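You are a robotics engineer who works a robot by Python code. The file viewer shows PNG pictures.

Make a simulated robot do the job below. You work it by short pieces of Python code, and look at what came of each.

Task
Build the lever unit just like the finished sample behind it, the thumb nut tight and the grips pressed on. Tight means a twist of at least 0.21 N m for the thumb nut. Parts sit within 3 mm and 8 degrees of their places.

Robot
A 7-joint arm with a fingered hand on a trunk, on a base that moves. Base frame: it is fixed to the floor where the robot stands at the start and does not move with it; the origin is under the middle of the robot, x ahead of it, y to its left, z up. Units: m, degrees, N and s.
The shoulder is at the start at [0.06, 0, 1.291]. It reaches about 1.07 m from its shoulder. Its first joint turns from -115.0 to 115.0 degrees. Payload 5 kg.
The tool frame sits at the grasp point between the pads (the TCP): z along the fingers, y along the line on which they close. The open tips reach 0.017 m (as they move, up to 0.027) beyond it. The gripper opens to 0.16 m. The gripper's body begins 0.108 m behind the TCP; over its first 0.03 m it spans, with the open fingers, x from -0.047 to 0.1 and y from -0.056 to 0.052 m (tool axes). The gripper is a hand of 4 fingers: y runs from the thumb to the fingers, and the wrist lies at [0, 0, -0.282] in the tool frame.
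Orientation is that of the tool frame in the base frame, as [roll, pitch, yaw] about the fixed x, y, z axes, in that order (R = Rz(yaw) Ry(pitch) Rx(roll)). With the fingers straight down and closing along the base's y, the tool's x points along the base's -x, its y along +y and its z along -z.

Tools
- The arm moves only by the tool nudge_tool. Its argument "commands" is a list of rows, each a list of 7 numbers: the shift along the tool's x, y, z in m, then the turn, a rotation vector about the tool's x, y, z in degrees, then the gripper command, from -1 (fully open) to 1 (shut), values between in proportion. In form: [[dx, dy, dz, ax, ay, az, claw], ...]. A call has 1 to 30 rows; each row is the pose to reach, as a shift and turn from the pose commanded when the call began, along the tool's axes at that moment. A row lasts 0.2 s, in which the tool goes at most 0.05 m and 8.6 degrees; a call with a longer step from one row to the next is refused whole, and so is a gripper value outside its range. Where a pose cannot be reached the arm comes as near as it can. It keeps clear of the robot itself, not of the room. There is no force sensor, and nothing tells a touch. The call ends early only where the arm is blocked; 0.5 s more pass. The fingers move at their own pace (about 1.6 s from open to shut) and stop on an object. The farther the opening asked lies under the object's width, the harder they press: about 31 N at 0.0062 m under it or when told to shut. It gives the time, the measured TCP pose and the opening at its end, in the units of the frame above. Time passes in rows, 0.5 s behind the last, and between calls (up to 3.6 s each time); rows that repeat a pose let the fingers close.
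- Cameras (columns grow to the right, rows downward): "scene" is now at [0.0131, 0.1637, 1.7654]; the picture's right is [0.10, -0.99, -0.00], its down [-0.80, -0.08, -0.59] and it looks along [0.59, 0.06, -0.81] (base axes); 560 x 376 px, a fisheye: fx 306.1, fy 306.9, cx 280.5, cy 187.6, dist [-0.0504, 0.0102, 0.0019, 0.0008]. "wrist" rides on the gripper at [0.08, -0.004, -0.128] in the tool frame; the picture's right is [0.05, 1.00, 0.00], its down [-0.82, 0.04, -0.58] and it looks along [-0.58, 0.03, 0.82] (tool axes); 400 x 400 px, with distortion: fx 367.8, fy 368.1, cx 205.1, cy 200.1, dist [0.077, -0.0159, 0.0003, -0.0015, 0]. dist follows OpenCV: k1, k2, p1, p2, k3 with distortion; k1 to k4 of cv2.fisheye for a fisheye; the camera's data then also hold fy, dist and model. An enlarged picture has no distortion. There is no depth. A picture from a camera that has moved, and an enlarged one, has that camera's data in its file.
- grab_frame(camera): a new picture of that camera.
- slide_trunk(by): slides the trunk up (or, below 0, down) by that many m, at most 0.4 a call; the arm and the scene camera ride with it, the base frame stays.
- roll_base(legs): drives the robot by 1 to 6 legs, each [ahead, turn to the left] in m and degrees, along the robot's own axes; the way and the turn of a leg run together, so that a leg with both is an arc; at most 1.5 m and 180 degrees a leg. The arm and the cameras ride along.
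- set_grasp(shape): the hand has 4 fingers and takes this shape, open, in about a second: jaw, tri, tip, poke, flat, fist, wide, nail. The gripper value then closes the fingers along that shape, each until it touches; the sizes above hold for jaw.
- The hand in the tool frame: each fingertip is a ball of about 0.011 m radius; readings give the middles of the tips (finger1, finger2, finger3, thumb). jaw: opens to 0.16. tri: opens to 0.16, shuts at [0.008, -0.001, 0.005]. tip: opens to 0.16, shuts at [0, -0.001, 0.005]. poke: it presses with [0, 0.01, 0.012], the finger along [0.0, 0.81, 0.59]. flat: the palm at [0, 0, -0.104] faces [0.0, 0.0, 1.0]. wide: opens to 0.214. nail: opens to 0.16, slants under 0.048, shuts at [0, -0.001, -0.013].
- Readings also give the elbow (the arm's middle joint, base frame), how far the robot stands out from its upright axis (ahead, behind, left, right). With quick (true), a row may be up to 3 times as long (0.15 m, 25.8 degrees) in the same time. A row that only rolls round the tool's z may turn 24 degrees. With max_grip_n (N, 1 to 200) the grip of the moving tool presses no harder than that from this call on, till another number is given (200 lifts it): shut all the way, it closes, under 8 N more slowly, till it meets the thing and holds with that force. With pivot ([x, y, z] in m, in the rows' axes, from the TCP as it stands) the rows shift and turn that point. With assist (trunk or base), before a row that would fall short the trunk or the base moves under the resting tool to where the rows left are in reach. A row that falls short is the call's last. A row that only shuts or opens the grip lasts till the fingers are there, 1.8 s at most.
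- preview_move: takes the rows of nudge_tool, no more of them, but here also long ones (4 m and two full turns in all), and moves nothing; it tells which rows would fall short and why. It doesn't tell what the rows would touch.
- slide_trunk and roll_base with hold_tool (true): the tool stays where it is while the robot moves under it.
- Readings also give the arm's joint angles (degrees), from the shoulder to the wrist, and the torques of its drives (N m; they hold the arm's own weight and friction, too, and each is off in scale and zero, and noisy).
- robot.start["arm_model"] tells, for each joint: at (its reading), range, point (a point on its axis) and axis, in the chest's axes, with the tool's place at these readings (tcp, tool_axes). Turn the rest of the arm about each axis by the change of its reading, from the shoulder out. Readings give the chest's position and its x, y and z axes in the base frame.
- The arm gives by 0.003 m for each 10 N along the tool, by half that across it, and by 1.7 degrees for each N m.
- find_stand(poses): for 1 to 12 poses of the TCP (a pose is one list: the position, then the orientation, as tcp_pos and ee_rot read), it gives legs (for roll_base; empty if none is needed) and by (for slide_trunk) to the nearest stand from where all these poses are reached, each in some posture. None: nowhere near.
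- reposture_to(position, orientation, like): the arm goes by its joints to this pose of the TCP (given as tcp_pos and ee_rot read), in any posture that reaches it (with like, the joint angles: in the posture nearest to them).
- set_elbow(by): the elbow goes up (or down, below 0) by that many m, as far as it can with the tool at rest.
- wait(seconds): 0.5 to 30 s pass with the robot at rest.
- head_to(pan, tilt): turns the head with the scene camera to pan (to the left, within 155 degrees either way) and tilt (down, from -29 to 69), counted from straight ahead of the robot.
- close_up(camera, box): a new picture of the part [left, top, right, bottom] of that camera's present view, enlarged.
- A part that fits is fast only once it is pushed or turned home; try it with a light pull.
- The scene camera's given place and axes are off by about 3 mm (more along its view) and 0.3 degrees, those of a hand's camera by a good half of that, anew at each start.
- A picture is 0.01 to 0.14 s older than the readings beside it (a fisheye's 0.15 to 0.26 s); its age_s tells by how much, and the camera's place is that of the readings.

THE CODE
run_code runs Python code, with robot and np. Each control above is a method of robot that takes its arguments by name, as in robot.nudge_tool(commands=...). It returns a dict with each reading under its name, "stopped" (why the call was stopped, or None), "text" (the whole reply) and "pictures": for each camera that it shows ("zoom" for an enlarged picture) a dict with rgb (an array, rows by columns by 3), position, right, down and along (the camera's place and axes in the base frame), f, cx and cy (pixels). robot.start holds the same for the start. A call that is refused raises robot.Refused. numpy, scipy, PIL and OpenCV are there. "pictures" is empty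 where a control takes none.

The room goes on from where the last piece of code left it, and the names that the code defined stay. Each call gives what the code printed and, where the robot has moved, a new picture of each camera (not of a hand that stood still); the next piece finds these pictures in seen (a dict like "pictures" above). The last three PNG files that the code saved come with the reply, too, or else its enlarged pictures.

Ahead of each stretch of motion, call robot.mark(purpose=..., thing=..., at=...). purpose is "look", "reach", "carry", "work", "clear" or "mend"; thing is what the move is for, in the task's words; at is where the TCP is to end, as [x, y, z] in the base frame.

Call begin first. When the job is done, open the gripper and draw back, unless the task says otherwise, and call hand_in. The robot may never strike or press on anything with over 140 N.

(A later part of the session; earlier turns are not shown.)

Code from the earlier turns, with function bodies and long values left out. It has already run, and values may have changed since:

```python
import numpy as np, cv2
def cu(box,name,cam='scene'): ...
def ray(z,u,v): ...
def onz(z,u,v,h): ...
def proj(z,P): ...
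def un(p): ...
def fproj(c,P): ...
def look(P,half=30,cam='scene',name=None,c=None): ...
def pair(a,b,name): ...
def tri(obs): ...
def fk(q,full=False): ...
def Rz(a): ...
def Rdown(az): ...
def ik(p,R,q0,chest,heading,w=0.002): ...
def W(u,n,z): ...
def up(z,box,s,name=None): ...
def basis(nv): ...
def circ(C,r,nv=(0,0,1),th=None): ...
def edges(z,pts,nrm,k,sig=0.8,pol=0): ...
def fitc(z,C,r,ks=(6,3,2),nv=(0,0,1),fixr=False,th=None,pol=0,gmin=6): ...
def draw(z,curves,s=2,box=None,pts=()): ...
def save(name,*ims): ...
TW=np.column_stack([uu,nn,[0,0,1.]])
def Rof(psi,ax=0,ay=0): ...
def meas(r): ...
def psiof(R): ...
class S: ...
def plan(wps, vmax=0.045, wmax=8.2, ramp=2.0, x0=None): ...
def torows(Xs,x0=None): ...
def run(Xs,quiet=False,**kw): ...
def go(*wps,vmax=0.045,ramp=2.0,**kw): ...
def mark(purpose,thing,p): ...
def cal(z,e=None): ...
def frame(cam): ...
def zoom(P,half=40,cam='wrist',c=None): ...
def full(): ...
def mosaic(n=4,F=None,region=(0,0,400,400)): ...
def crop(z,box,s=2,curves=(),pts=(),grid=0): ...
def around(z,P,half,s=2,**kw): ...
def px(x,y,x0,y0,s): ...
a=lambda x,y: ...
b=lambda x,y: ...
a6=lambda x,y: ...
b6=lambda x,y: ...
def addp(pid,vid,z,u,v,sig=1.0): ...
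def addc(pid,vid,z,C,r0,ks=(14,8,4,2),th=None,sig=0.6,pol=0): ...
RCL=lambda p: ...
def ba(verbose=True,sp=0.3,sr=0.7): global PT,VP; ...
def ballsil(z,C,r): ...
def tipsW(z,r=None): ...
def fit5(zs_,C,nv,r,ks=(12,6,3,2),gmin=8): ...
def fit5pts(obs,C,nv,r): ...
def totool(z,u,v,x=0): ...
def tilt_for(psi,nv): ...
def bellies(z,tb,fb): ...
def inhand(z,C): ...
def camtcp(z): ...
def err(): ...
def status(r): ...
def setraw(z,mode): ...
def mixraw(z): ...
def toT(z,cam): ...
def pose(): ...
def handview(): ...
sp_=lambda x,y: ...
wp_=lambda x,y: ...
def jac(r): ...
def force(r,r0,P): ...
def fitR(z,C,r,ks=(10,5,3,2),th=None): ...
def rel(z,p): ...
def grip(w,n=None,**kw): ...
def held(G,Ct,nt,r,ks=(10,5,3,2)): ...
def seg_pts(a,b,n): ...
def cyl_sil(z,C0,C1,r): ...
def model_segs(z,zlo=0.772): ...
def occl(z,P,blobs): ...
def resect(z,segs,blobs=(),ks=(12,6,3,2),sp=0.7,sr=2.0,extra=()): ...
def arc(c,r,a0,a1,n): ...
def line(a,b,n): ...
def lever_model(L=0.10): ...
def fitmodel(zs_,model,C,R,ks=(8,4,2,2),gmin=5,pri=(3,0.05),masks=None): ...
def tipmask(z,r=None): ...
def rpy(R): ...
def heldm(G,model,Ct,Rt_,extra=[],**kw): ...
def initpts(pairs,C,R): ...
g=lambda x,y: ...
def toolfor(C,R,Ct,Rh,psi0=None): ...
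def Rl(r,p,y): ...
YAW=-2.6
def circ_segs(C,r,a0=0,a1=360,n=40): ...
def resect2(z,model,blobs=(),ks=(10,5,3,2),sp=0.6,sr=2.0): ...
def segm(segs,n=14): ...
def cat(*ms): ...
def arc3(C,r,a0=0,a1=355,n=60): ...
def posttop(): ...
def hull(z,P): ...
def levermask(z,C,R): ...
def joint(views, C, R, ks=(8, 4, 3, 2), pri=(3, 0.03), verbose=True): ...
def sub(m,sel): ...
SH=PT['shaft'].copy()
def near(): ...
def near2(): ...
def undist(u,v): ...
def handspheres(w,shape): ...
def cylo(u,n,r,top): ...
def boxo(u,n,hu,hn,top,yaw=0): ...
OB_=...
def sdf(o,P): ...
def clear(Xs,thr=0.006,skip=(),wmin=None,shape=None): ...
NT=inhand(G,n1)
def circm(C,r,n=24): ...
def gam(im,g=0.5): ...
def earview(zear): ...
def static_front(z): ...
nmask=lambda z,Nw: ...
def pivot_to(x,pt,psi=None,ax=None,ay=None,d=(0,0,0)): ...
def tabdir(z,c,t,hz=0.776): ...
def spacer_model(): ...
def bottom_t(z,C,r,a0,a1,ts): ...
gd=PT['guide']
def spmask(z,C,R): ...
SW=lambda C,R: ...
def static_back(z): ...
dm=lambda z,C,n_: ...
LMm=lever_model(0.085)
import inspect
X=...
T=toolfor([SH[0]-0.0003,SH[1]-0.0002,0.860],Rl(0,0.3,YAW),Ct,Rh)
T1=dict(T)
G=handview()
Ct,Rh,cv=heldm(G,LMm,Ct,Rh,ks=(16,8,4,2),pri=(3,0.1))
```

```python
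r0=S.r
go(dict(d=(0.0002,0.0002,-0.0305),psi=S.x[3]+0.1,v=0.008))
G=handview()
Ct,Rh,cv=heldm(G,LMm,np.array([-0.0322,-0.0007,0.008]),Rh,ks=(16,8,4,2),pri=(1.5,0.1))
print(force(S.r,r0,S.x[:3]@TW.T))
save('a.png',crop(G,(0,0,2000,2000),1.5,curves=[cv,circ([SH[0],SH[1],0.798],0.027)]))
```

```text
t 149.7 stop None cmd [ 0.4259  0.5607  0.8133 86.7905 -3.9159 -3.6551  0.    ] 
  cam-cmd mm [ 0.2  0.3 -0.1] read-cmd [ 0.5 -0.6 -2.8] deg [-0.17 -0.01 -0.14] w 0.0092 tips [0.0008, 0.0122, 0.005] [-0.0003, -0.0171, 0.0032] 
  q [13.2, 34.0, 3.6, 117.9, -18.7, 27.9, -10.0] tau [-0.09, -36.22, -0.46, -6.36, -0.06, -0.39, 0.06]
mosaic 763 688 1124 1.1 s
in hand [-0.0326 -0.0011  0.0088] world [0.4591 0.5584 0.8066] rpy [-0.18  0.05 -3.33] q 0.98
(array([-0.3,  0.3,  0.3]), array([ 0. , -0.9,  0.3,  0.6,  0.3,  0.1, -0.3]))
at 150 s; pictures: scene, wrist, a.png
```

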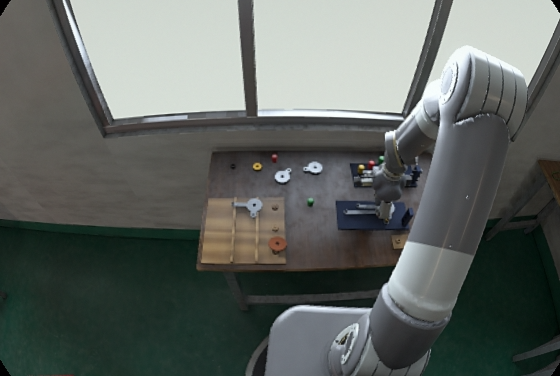

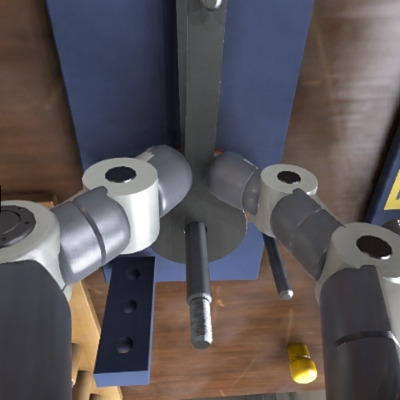

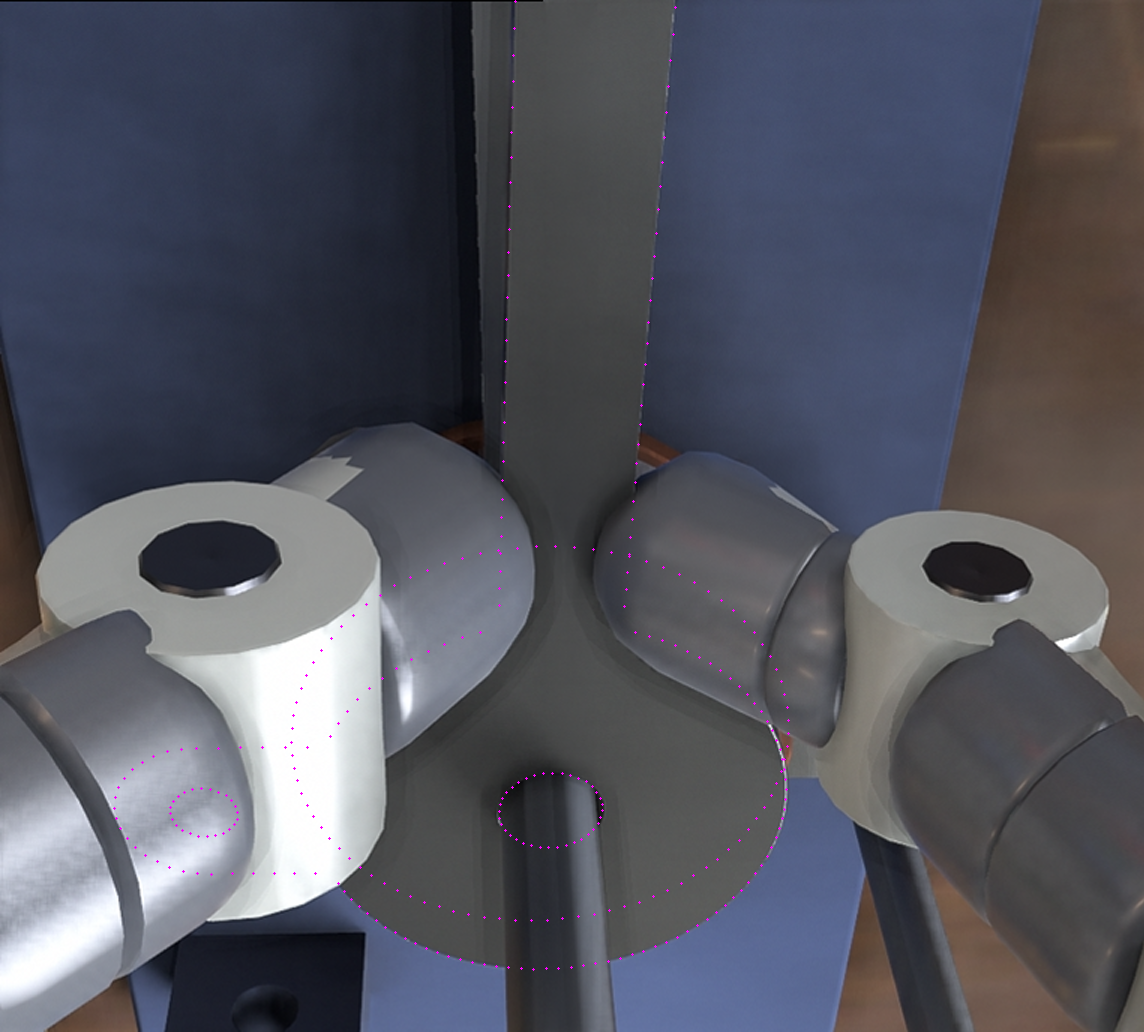

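```python
y=pivot_to(S.x,Ct,psi=S.x[3]+0.7,d=np.array([-0.0003,0,-0.0018]))
z_=y.copy(); z_[6]=0.026
run([y,y,z_])
G=handview()
C2,R2,q,cv=fitmodel([G],LMm,[SH[0],SH[1],0.803],Rl(0,0,YAW),ks=(16,8,4,2),masks=[tipmask(G)]); print(C2,rpy(R2),q)
save('a.png',crop(G,(0,0,2000,2000),1.5,curves=[cv]))
```

```text
t 151.5 stop None cmd [ 0.4256  0.5603  0.8115 87.4905 -3.9159 -3.6551  0.026 ] 
  cam-cmd mm [-2.   0.6 -0.5] read-cmd [ 1.3  1.2 -2.5] deg [-0.25  0.08  0.06] w 0.0253 tips [-0.0001, 0.0224, 0.0063] [0.0005, -0.026, 0.0036] 
  q [13.4, 34.2, 3.8, 118.0, -18.9, 27.4, -10.7] tau [0.51, -34.71, -0.32, -5.83, -0.04, -0.11, 0.07]
mosaic 763 688 1124 1.1 s
[0.4573 0.5586 0.8028] [-0.12 -0.27 -3.04] 0.9290322580645162
at 151 s; pictures: scene, wrist, a.png
```

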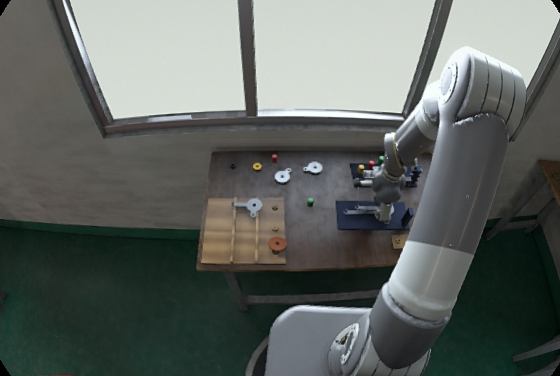

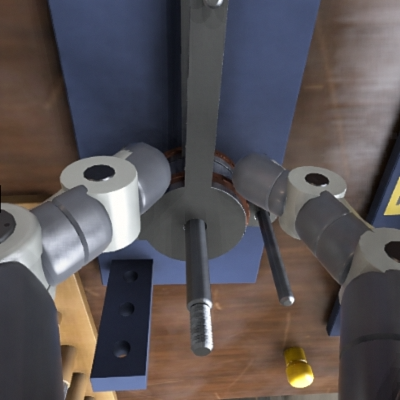

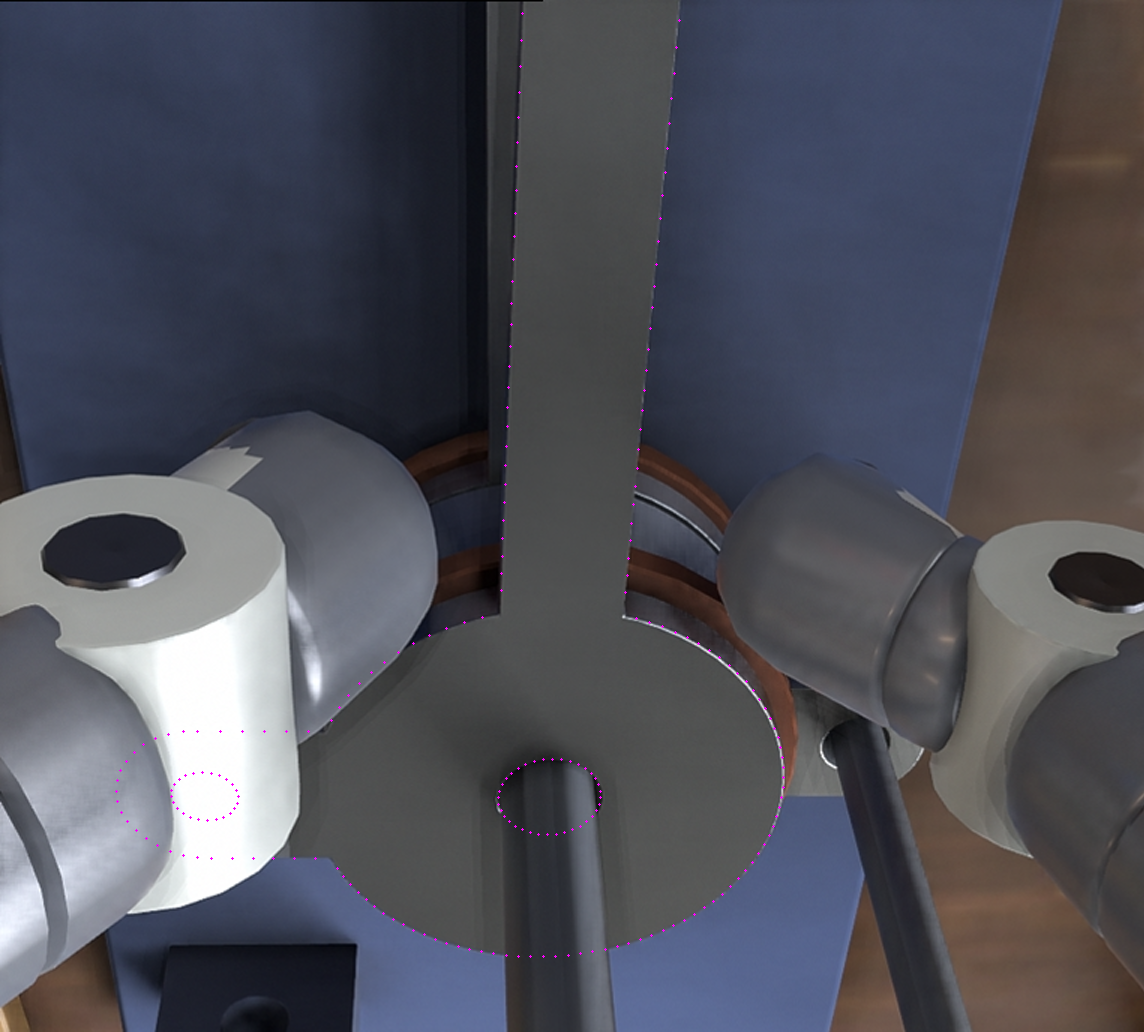

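```python
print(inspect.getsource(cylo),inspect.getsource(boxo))
for k in ('stack','arm','pinL','n1','n2','a1','rack','post','sarms','ls','lspin','d3'): print(k,OB_[k])
Cm,Rm=C2.copy(),R2.copy()
import re
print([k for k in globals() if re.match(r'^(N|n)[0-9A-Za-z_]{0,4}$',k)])
print(NT)
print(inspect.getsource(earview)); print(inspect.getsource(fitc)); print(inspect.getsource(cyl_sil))
z=frame('wrist'); zz=zoom(np.array([0.353,0.5635,0.81]),50)
save('a.png',crop(zz,(0,0,400,400),2,grid=50,pts=[[0.353,0.5635,0.803],[0.353,0.5635,0.823]]))
```

```text
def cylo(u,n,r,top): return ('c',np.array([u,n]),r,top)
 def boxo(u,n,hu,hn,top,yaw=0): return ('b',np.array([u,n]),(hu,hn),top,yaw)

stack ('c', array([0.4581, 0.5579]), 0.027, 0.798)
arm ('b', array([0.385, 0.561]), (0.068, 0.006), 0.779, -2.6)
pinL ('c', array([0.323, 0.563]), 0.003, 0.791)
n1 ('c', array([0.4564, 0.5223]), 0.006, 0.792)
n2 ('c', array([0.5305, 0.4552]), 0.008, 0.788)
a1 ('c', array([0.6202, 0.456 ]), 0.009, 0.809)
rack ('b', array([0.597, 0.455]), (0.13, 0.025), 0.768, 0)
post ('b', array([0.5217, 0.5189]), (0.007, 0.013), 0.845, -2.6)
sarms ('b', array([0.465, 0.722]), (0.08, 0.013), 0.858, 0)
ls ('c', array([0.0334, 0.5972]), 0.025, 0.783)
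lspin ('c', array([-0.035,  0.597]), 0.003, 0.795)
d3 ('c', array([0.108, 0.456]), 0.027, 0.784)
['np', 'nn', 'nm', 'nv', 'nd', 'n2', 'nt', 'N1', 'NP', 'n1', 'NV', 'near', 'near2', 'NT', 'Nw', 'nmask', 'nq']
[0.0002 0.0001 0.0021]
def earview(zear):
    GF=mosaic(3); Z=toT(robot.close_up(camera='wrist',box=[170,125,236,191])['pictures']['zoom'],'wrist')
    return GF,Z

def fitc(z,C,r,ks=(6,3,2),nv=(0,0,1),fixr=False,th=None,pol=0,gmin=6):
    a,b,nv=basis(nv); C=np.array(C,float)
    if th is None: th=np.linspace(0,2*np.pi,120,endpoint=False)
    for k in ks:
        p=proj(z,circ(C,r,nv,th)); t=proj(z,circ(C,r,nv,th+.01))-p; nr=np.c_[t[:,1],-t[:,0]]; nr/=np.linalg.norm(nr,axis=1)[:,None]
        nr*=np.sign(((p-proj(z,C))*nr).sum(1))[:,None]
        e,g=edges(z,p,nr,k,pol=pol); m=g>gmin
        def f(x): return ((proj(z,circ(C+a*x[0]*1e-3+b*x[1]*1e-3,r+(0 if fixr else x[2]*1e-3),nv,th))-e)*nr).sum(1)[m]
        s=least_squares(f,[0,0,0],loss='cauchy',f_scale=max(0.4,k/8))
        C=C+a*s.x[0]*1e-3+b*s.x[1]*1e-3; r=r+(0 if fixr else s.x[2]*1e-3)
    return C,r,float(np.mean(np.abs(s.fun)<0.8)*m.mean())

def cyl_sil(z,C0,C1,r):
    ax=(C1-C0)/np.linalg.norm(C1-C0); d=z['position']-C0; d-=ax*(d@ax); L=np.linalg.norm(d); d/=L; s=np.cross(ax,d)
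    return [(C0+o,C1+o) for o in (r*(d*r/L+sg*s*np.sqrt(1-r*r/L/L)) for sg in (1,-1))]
at 151 s; pictures: a.png
```

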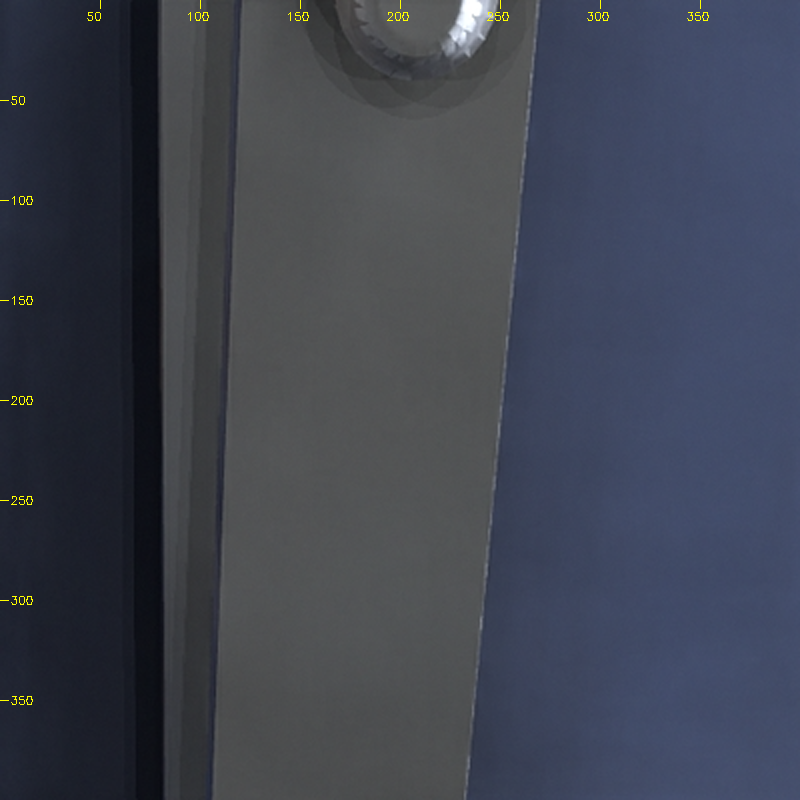

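```python
OB_['stack']=cylo(SH[0],SH[1],0.027,0.803); OB_['armM']=boxo(0.403,0.5605,0.054,0.006,0.803,-2.6); OB_['pinM']=cylo(0.356,0.5635,0.004,0.817)
OB_['ear']=boxo(0.4565,0.528,0.009,0.015,0.803,-2.6)
S.sq=0
N2=np.array([0.5305,0.4552,0.7877])
hov=N2+[0,0,0.027]
X=plan([dict(z=0.845,r=0.02,v=0.03),dict(u=0.43,n=0.54,z=0.895,psi=105,ax=0,ay=0,r=0.03),dict(u=0.51,n=0.465,z=0.885,psi=195,w=0.024,r=0.03),dict(u=hov[0],n=hov[1],z=0.85,psi=210,r=0.02,v=0.03),dict(p=hov,v=0.02)])
clear(X,thr=0.008); print(len(X)); clear(np.r_[N2+[0,0,0.0025],210,0,0,0.024])
for ps in (180,185,190,195,200): clear(np.r_[0.4557,0.5226,0.8185,ps,0,0,0.02],thr=0.01)
```

```text
clear: {'stack': (np.float64(2.3), 't0', 0.0), 'armM': (np.float64(6.4), 't0', 0.0)} rows 20
20
clear: {'rack': (np.float64(4.2), 't0', 0.0), 'n2': (np.float64(2.0), 't0', 0.0), 'n3': (np.float64(2.3), 't0', 0.0)} rows 1
clear: {'post': (np.float64(2.9), 't1', 0.0), 'stack': (np.float64(3.7), 't0', 0.0), 'ear': (np.float64(2.9), 't0', 0.0)} rows 1
clear: {'post': (np.float64(3.2), 't1', 0.0), 'stack': (np.float64(2.4), 't0', 0.0), 'ear': (np.float64(2.8), 't0', 0.0)} rows 1
clear: {'post': (np.float64(3.8), 't1', 0.0), 'stack': (np.float64(1.2), 't0', 0.0), 'ear': (np.float64(2.6), 't0', 0.0)} rows 1
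clear: {'post': (np.float64(4.6), 't1', 0.0), 'stack': (np.float64(0.1), 't0', 0.0), 'ear': (np.float64(2.2), 't0', 0.0)} rows 1
clear: {'post': (np.float64(6.0), 't1', 0.0), 'stack': (np.float64(-0.9), 't0', 0.0), 'ear': (np.float64(1.7), 't0', 0.0)} rows 1
at 151 s; pictures: none, as the robot has not moved
```

```python
mark('clear','medium lever',X[3]); 
mark('reach','nipple',N2+[0,0,0.0025])
run(X,max_grip_n=8)
G=handview(); Z=zoom(N2,33)
Cn,rr,q=fitc(Z,N2,0.0052,ks=(14,8,4,2)); print(Cn,rr,q)
save('a.png',crop(G,(0,0,2000,2000),1.2),crop(Z,(0,0,400,400),2,curves=[circ(Cn,rr),circ(N2-[0,0,0.011],0.006)],pts=[N2],grid=50))
```

```text
t 155.9 stop None cmd [  0.5305   0.4552   0.8147 210.       0.       0.       0.024 ] 
  cam-cmd mm [ 0.4 -0.5  0.4] read-cmd [ 0.4 -1.  -0.6] deg [ 0.03  0.11 -0.21] w 0.0241 tips [-0.0001, 0.0224, 0.0063] [-0.0004, -0.0251, 0.0043] 
  q [54.2, 35.1, 28.8, 122.4, -42.0, 35.0, -135.8] tau [0.12, -32.57, 1.54, -5.12, 0.03, 0.07, 0.13]
mosaic 763 688 1124 1.1 s
[0.5292 0.4556 0.7877] 0.004826089933872205 0.3833333333333333
at 156 s; pictures: scene, wrist, a.png
```

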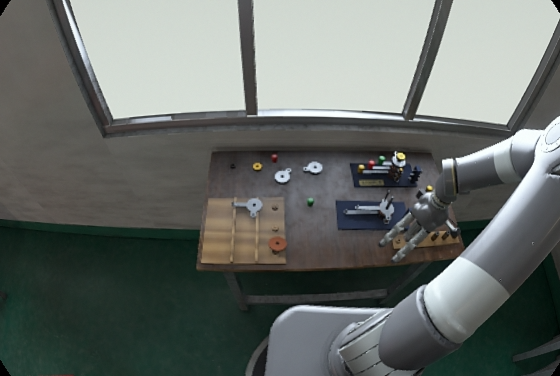

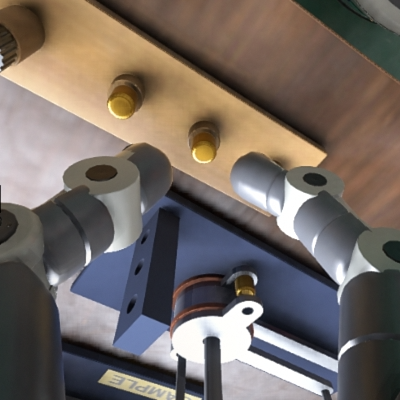

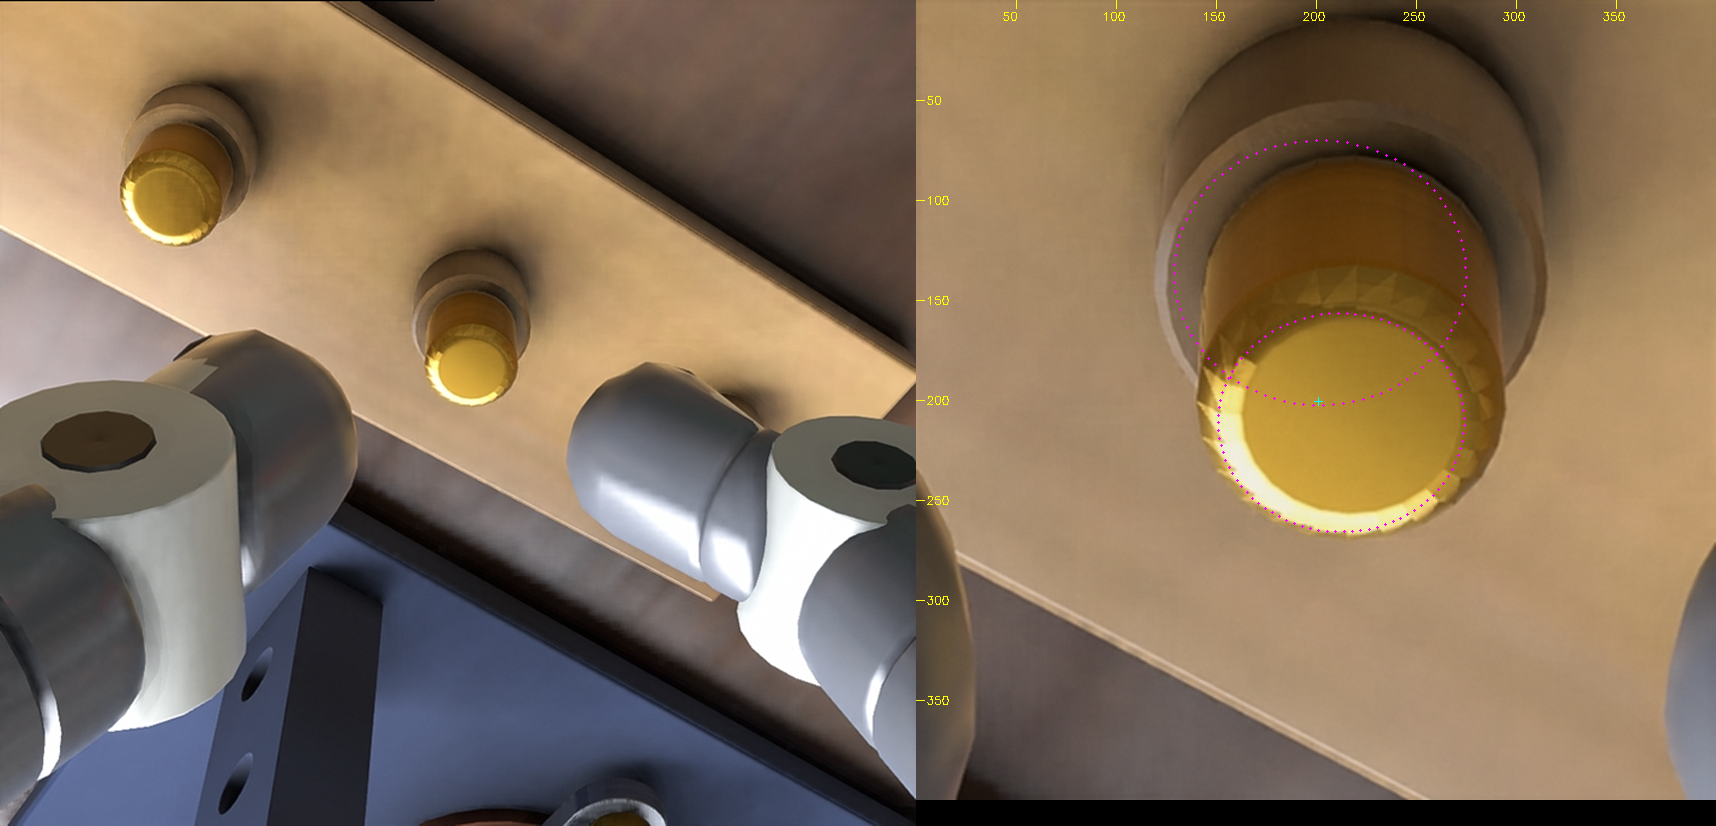

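```python
Nn=onz(Z,218,207,0.7877); print(Nn)
GF=mosaic(4); F2=GF
C3,R3,q,cv=fitmodel([GF],LMm,Cm,Rm,ks=(12,6,3,2),pri=(1.5,0.02)); print(C3,rpy(R3),q, C3+R3@[0,-0.036,0])
save('b.png',crop(GF,(300,700,1430,1450),1.3,curves=[cv]))
p=rel(Z,Nn)+[0,0,0.0025]; print(p)
go(dict(p=p,v=0.012))
G=handview(); Z=near2()
save('a.png',crop(G,(0,0,2000,2000),1.2),crop(Z,(0,0,400,400),2,curves=[circ(Nn,0.0044),circ(Z['tcp']+Z['Rt']@NT,0.006)],grid=50))
```

```text
[0.529  0.455  0.7877]
mosaic 1428 1443 1328 6.4 s
[0.4573 0.5579 0.8032] [-0.07 -0.4  -2.77] 0.995260663507109 [0.4556 0.5219 0.8032]
[0.5288 0.4552 0.79  ]
t 157.2 stop None cmd [  0.5288   0.4552   0.79   210.       0.       0.       0.024 ] 
  cam-cmd mm [-0.1  0.  -1.9] read-cmd [ 0.2  0.2 -2.1] deg [ 0.03  0.08 -0.18] w 0.0241 tips [-0.0001, 0.0224, 0.0063] [-0.0004, -0.0251, 0.0043] 
  q [51.7, 38.0, 26.0, 122.2, -43.8, 31.6, -132.3] tau [-0.53, -33.7, 1.38, -3.98, -0.01, 0.06, 0.11]
mosaic 763 688 1124 1.2 s
at 157 s; pictures: scene, wrist, b.png, a.png
```

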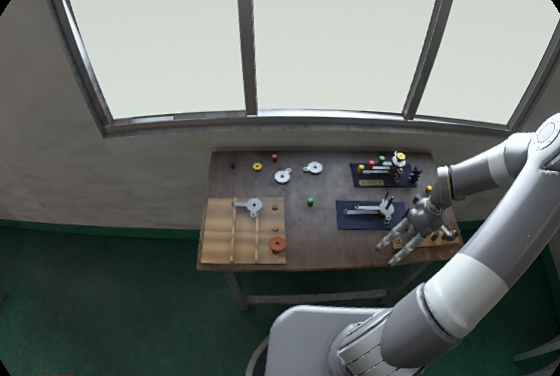

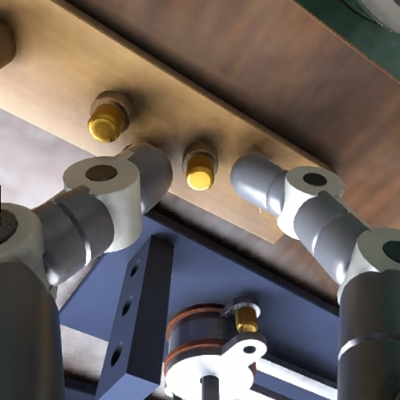

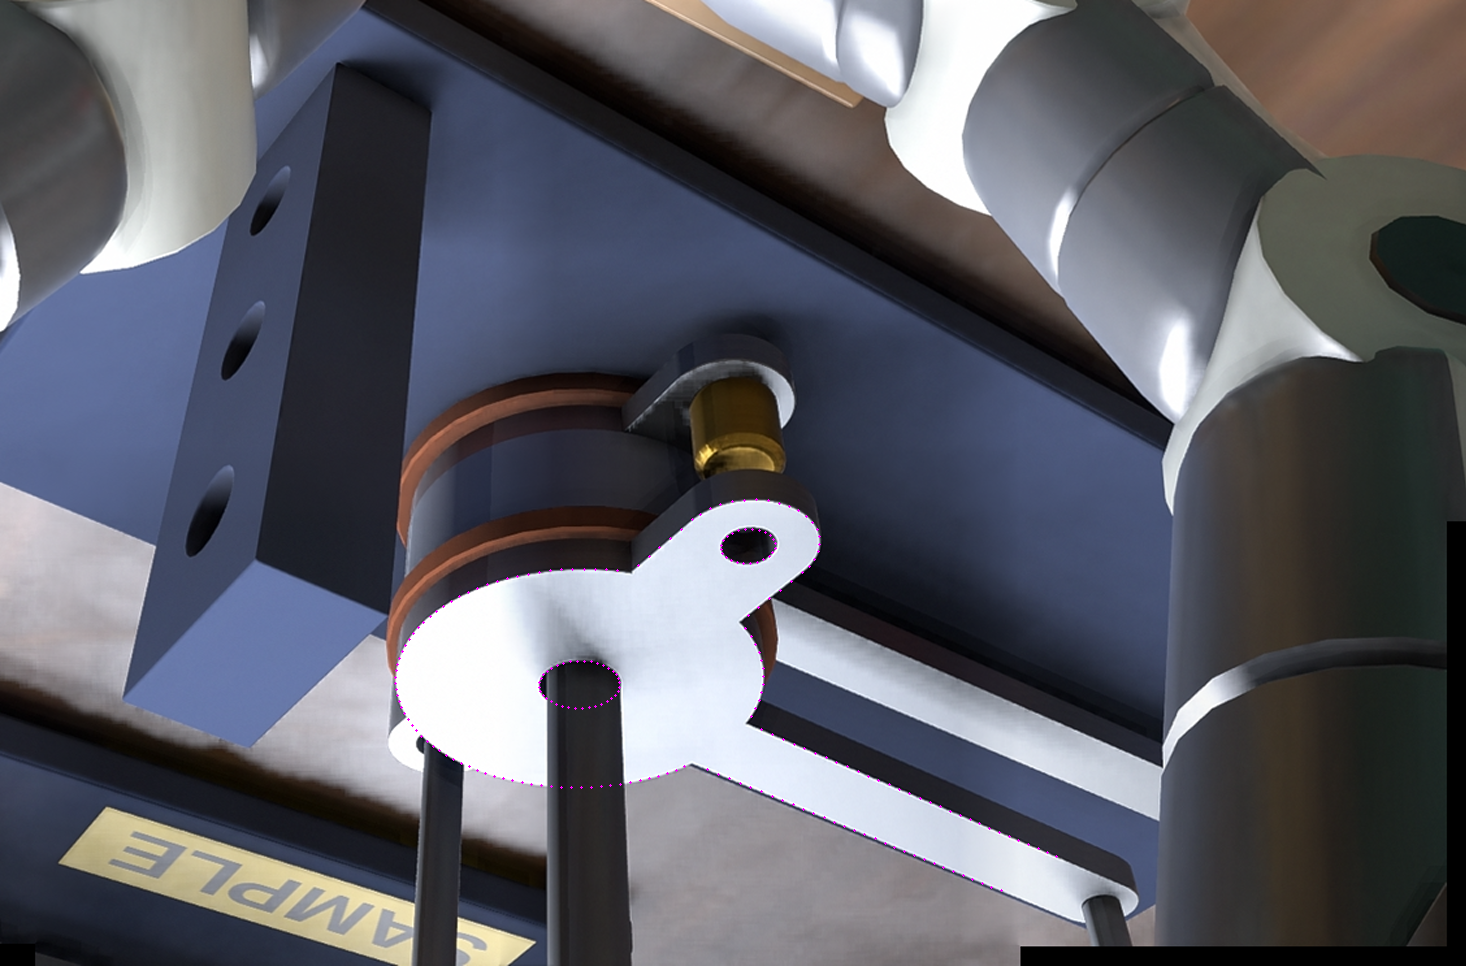

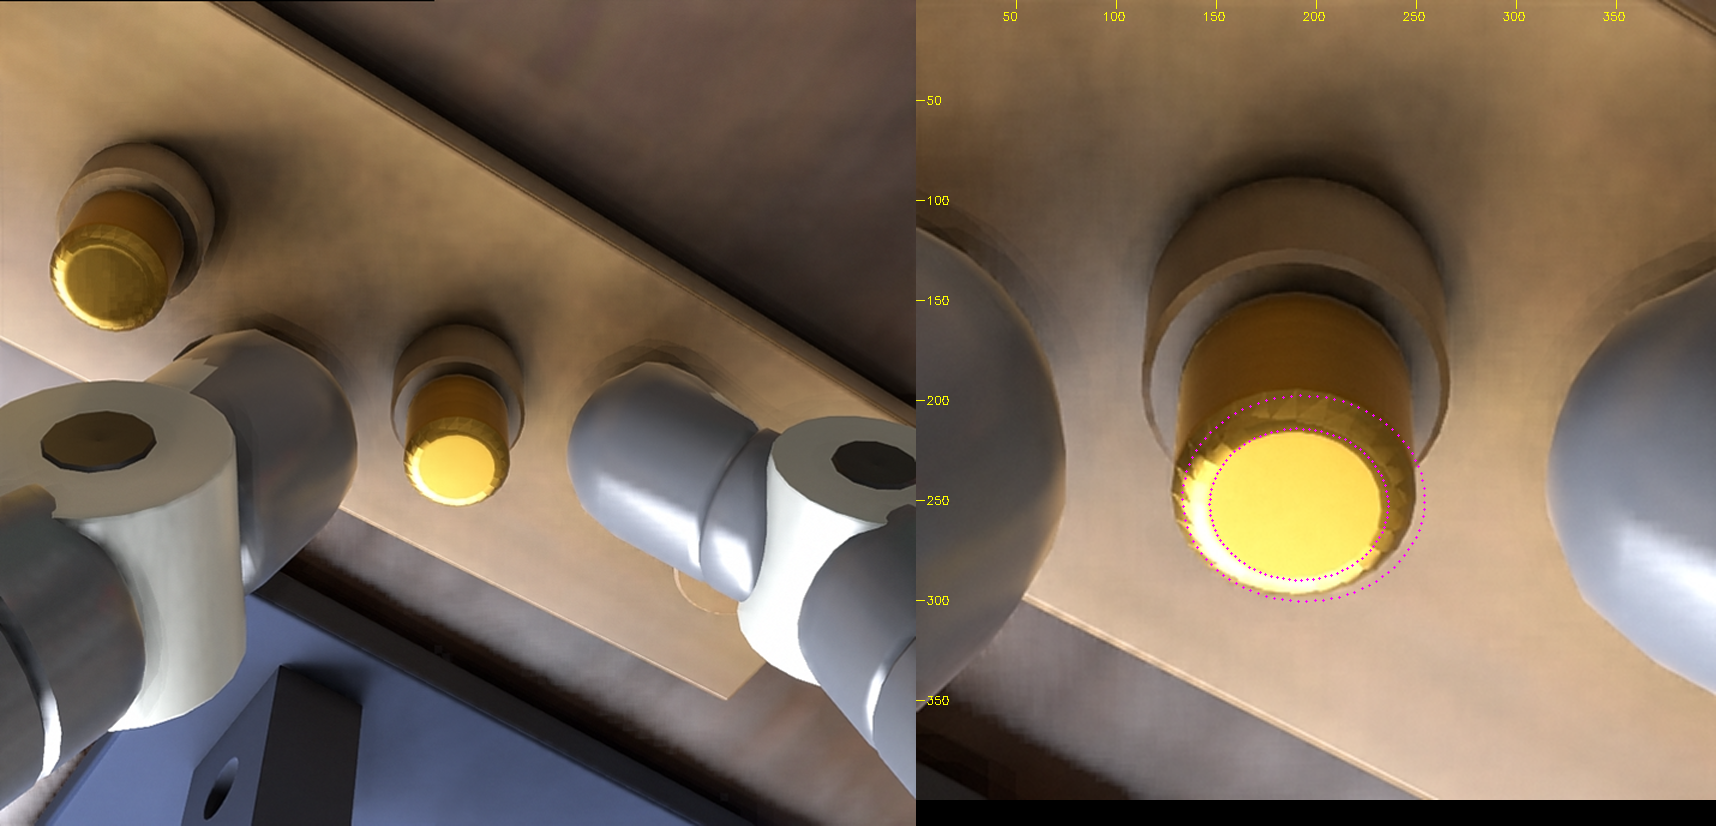

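```python
print(inhand(Z,onz(Z,190,253,0.7877)))
grip(0.004,8)
Z0=near2()
print(S.r['width'])
if 0.008<S.r['width']<0.0135:
    mark('carry','nipple',(0.4556,0.5219,0.818))
    go(dict(d=(0,0,0.016),v=0.008))
G=handview(); Z=near2()
save('a.png',crop(Z0,(0,0,400,400),2,curves=[circ(Z0['tcp']+Z0['Rt']@NT,0.0044)],grid=50),crop(Z,(0,0,400,400),2,curves=[circ(Z['tcp']+Z['Rt']@NT,0.0044)],grid=50))
```

```text
[ 0.0003 -0.0002  0.0013]
t 158.7 stop None cmd [  0.5288   0.4552   0.79   210.       0.       0.       0.004 ] 
  cam-cmd mm [ 0.   0.  -1.7] read-cmd [ 0.3  0.2 -1.9] deg [ 0.05  0.06 -0.18] w 0.0098 tips [0.0003, 0.0137, 0.006] [0.0003, -0.0152, 0.0048] 
  q [51.7, 38.0, 26.0, 122.3, -43.8, 31.6, -132.3] tau [0.31, -32.64, 1.9, -4.24, -0.03, 0.12, 0.06]
0.0098
t 159.8 stop None cmd [  0.5288   0.4552   0.806  210.       0.       0.       0.004 ] 
  cam-cmd mm [ 0.8 -1.5 -0.2] read-cmd [ 0.6 -0.9 -2.5] deg [ 0.04 -0.03 -0.25] w 0.0098 tips [0.0003, 0.0137, 0.006] [0.0003, -0.0152, 0.0048] 
  q [53.2, 36.1, 27.7, 122.6, -42.7, 33.6, -134.3] tau [0.7, -31.46, 1.67, -5.33, 0.06, 0.25, 0.13]
mosaic 763 688 1124 1.2 s
at 160 s; pictures: scene, wrist, a.png
```

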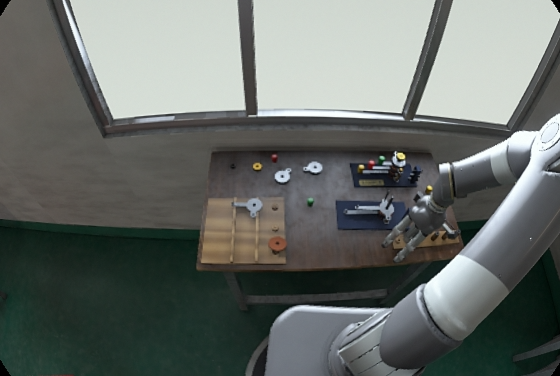

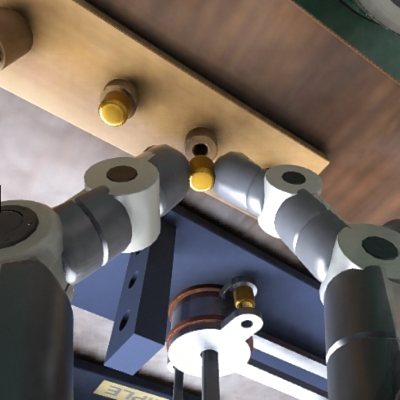

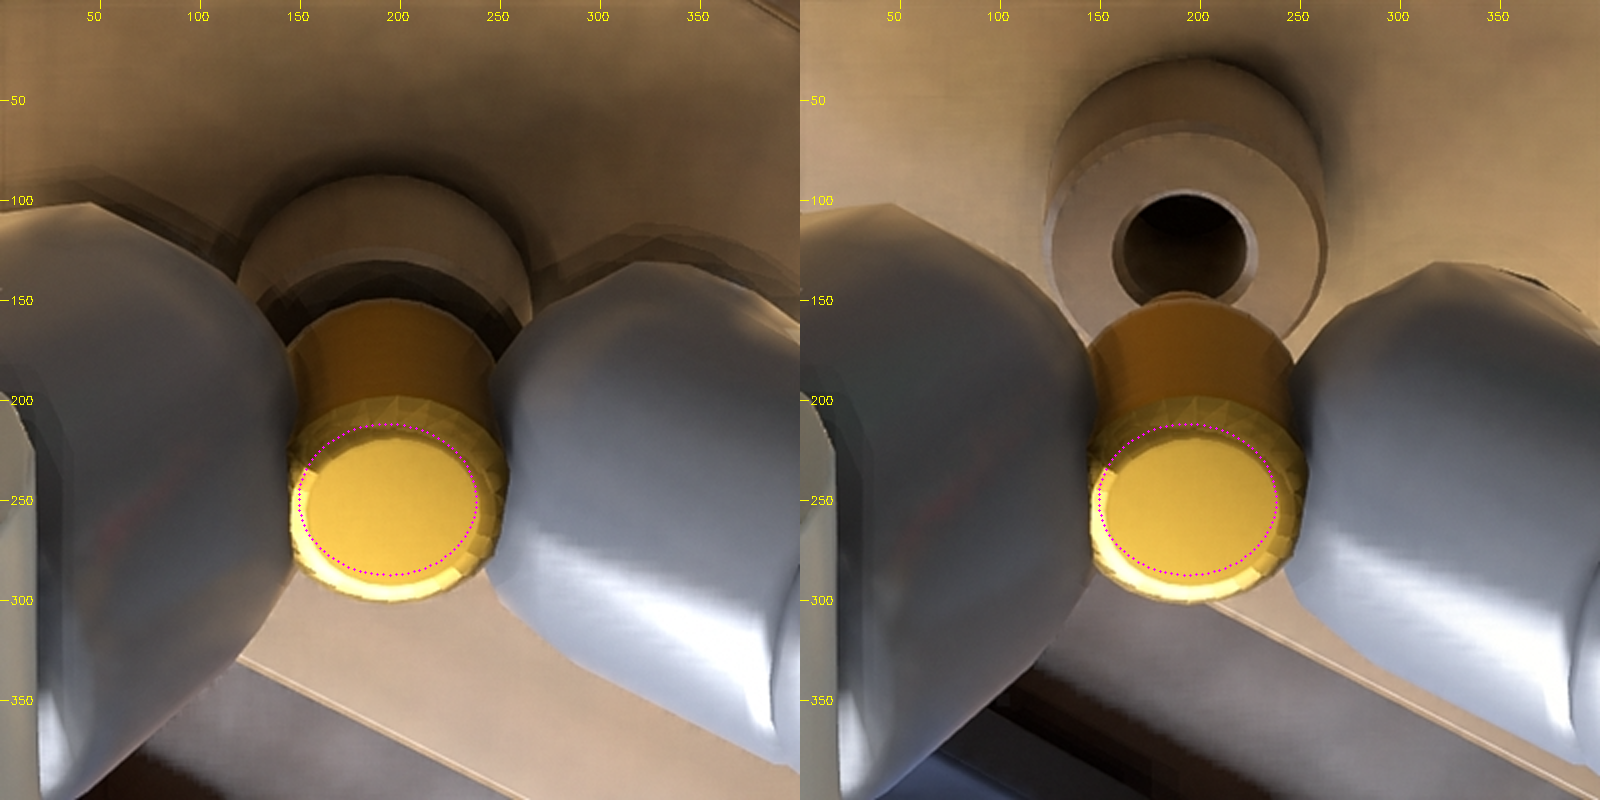

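```python
def tool_at_z(z,u,v,zt):
    d=z['Rt'].T@ray(z,u,v); o=inhand(z,z['position']); return o+d*(zt-o[2])/d[2]
NT2=tool_at_z(Z,196,256,0.0012); print(NT2)
NB2=NT2+[0,-0.0005,0.0175]   # shank tip
EH=C3+R3@[0,-0.036,0]
OB_.pop('n2',None)
R_=Rof(187,1.0,0); p=EH+[0,0,0.006]-R_@NB2; print(p)
X=plan([dict(u=0.515,n=0.455,z=0.845,psi=205,r=0.02,v=0.03),dict(u=0.462,n=0.495,z=0.85,psi=190,r=0.02,v=0.03),dict(p=p+[0,-0.003,0.014],psi=187,ax=1.0,r=0.006,v=0.02),dict(p=p,v=0.01)])
clear(X,wmin=0.011,thr=0.008)
run(X)
GF,Z=earview(0.803)
C4,R4,q,cv=fitmodel([GF],LMm,C3,R3,ks=(10,6,3,2),pri=(1.5,0.01),masks=[tipmask(GF)+[hull(GF,np.vstack([circ(GF['tcp']+GF['Rt']@NT2,0.007),circ(GF['tcp']+GF['Rt']@NB2,0.007)]))]]); EH4=C4+R4@[0,-0.036,0]; print(C4,rpy(R4),q,EH4)
print('tip',GF['tcp']+GF['Rt']@NB2)
save('a.png',crop(GF,(200,200,1000,1000),1.2,curves=[cv]),crop(Z,(0,0,400,400),2.4,curves=[circ(EH4,0.00342),circ(Z['tcp']+Z['Rt']@NT2,0.0044),circ(Z['tcp']+Z['Rt']@NB2,0.0025)],grid=50))
```

```text
[0.0001 0.0004 0.0012]
[0.4551 0.522  0.8279]
clear: {} rows 9
t 162.0 stop None cmd [  0.4551   0.522    0.8279 187.       1.       0.       0.004 ] 
  cam-cmd mm [-0.5  0.1 -1.3] read-cmd [ 0.6 -0.1 -2.1] deg [-0.12 -0.23 -0.01] w 0.0098 tips [0.0003, 0.0137, 0.006] [0.0003, -0.0152, 0.0048] 
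  q [37.2, 34.0, 24.6, 119.2, -37.7, 37.1, -104.9] tau [0.33, -33.53, 1.88, -5.92, 0.07, 0.0, 0.19]
mosaic 1094 1105 1015 2.6 s
[0.4574 0.5583 0.8031] [-0.07 -0.13 -2.92] 1.0 [0.4556 0.5224 0.8031]
tip [0.4553 0.522  0.8086]
at 162 s; pictures: scene, wrist, a.png
```

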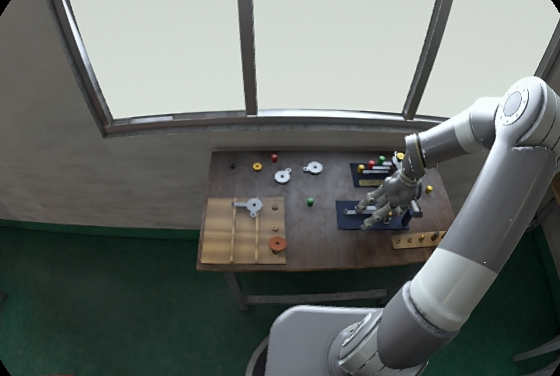

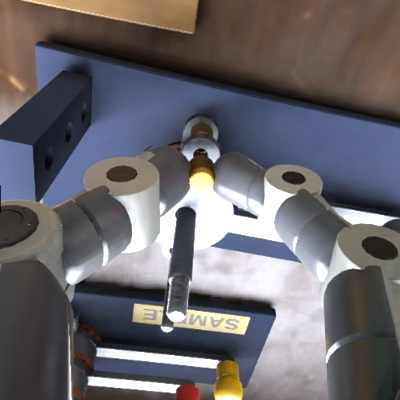

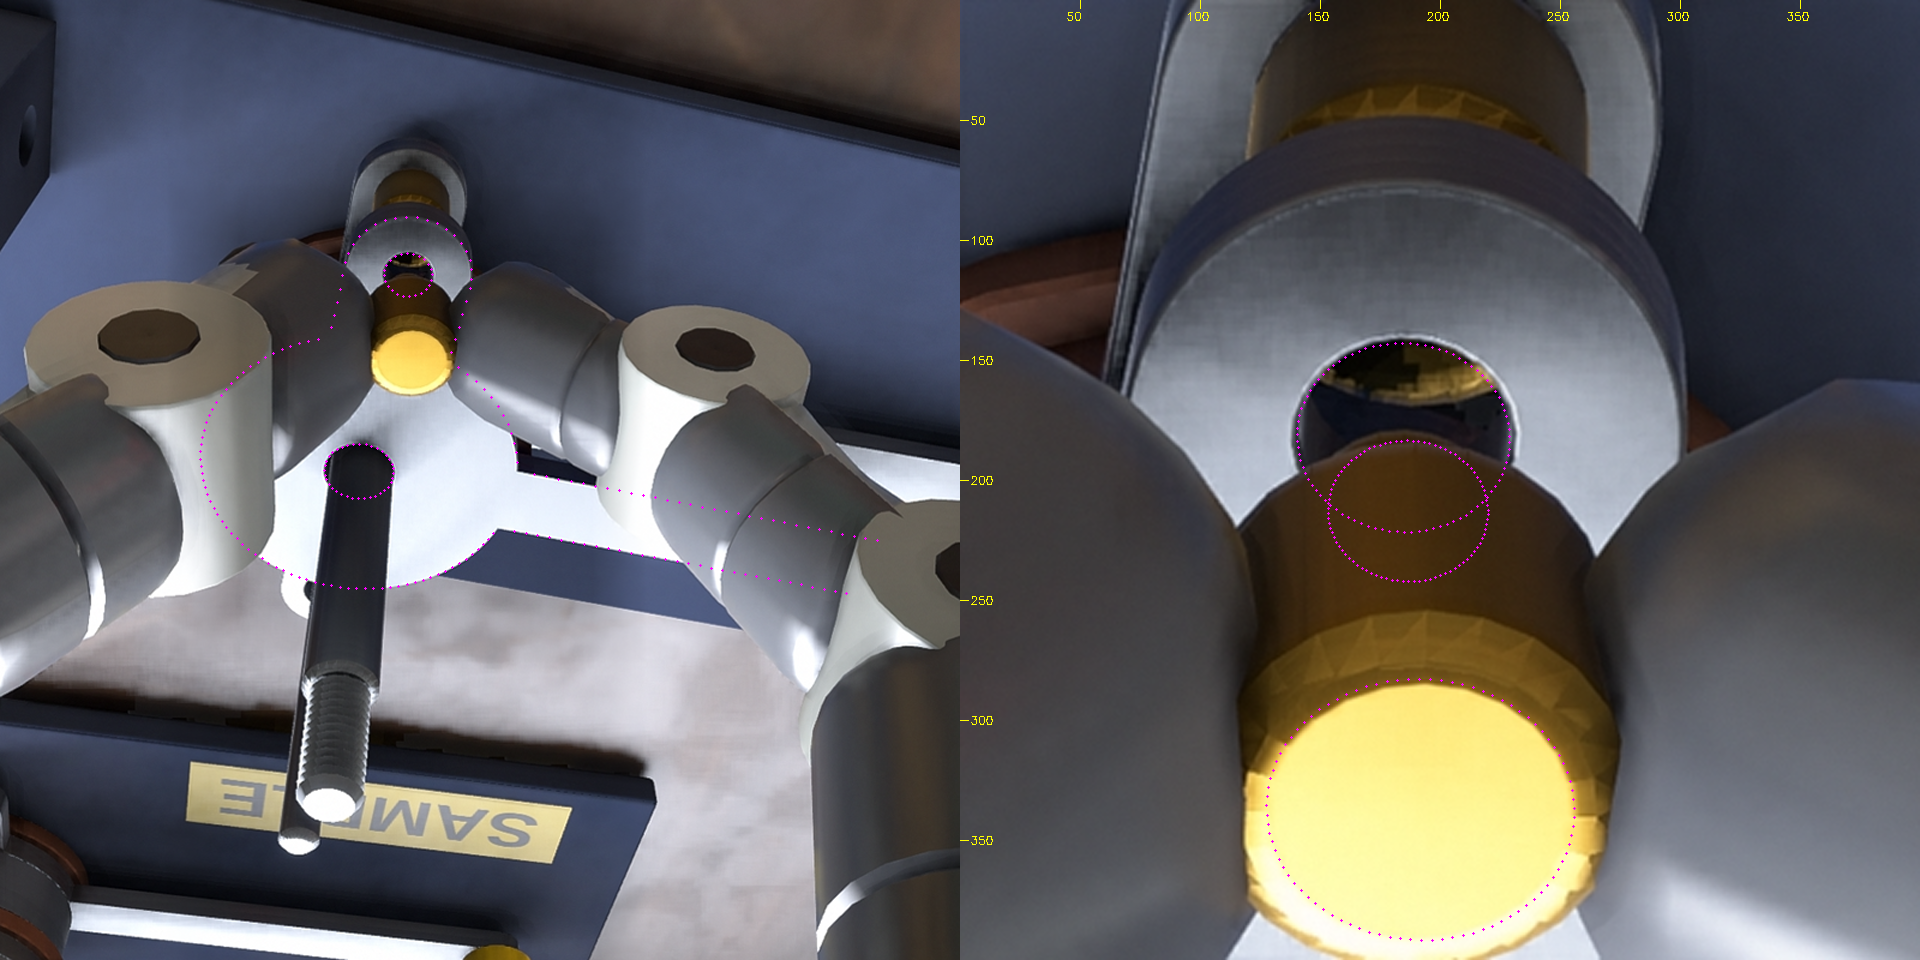

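```python
r0=S.r
go(dict(d=(0.0002,0.0003,-0.002),r=0.001,v=0.004),dict(d=(0,0,-0.0075),v=0.003))
G=handview(); Z=toT(robot.close_up(camera='wrist',box=[170,125,236,191])['pictures']['zoom'],'wrist')
C5,R5,q,cv=fitmodel([G],LMm,C4,R4,ks=(10,6,3,2),pri=(1.5,0.01),masks=[tipmask(G)+[hull(G,np.vstack([circ(G['tcp']+G['Rt']@NT2,0.007),circ(G['tcp']+G['Rt']@NB2,0.007)]))]]); EH5=C5+R5@[0,-0.036,0]; print(C5,rpy(R5),q,EH5)
print('tip',G['tcp']+G['Rt']@NB2, force(S.r,r0,TW@S.x[:3]))
save('a.png',crop(G,(0,0,1000,1000),1.2,curves=[cv]),crop(Z,(0,0,400,400),2.4,curves=[circ(EH5,0.00342),circ(Z['tcp']+Z['Rt']@NT2,0.0044)],grid=50))
```

```text
t 163.4 stop None cmd [  0.4553   0.5223   0.8184 187.       1.       0.       0.004 ] 
  cam-cmd mm [ 1.4 -1.5  0.2] read-cmd [ 1.1 -0.4 -1.3] deg [-0.12 -0.21 -0.1 ] w 0.0098 tips [0.0003, 0.0137, 0.006] [0.0003, -0.0152, 0.0048] 
  q [36.7, 35.0, 23.9, 119.1, -38.2, 36.0, -104.0] tau [0.25, -32.6, 1.26, -4.91, -0.07, 0.07, 0.18]
mosaic 763 688 1124 1.2 s
[0.4579 0.5569 0.803 ] [ 0.01 -0.25 -3.06] 1.0 [0.456  0.5209 0.803 ]
tip [0.4565 0.5215 0.7998] (array([-0.8,  1.7,  0.6]), array([-1. ,  0.6,  0.1,  0.7, -0.5, -0.2,  0.4]))
at 163 s; pictures: scene, wrist, a.png
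```

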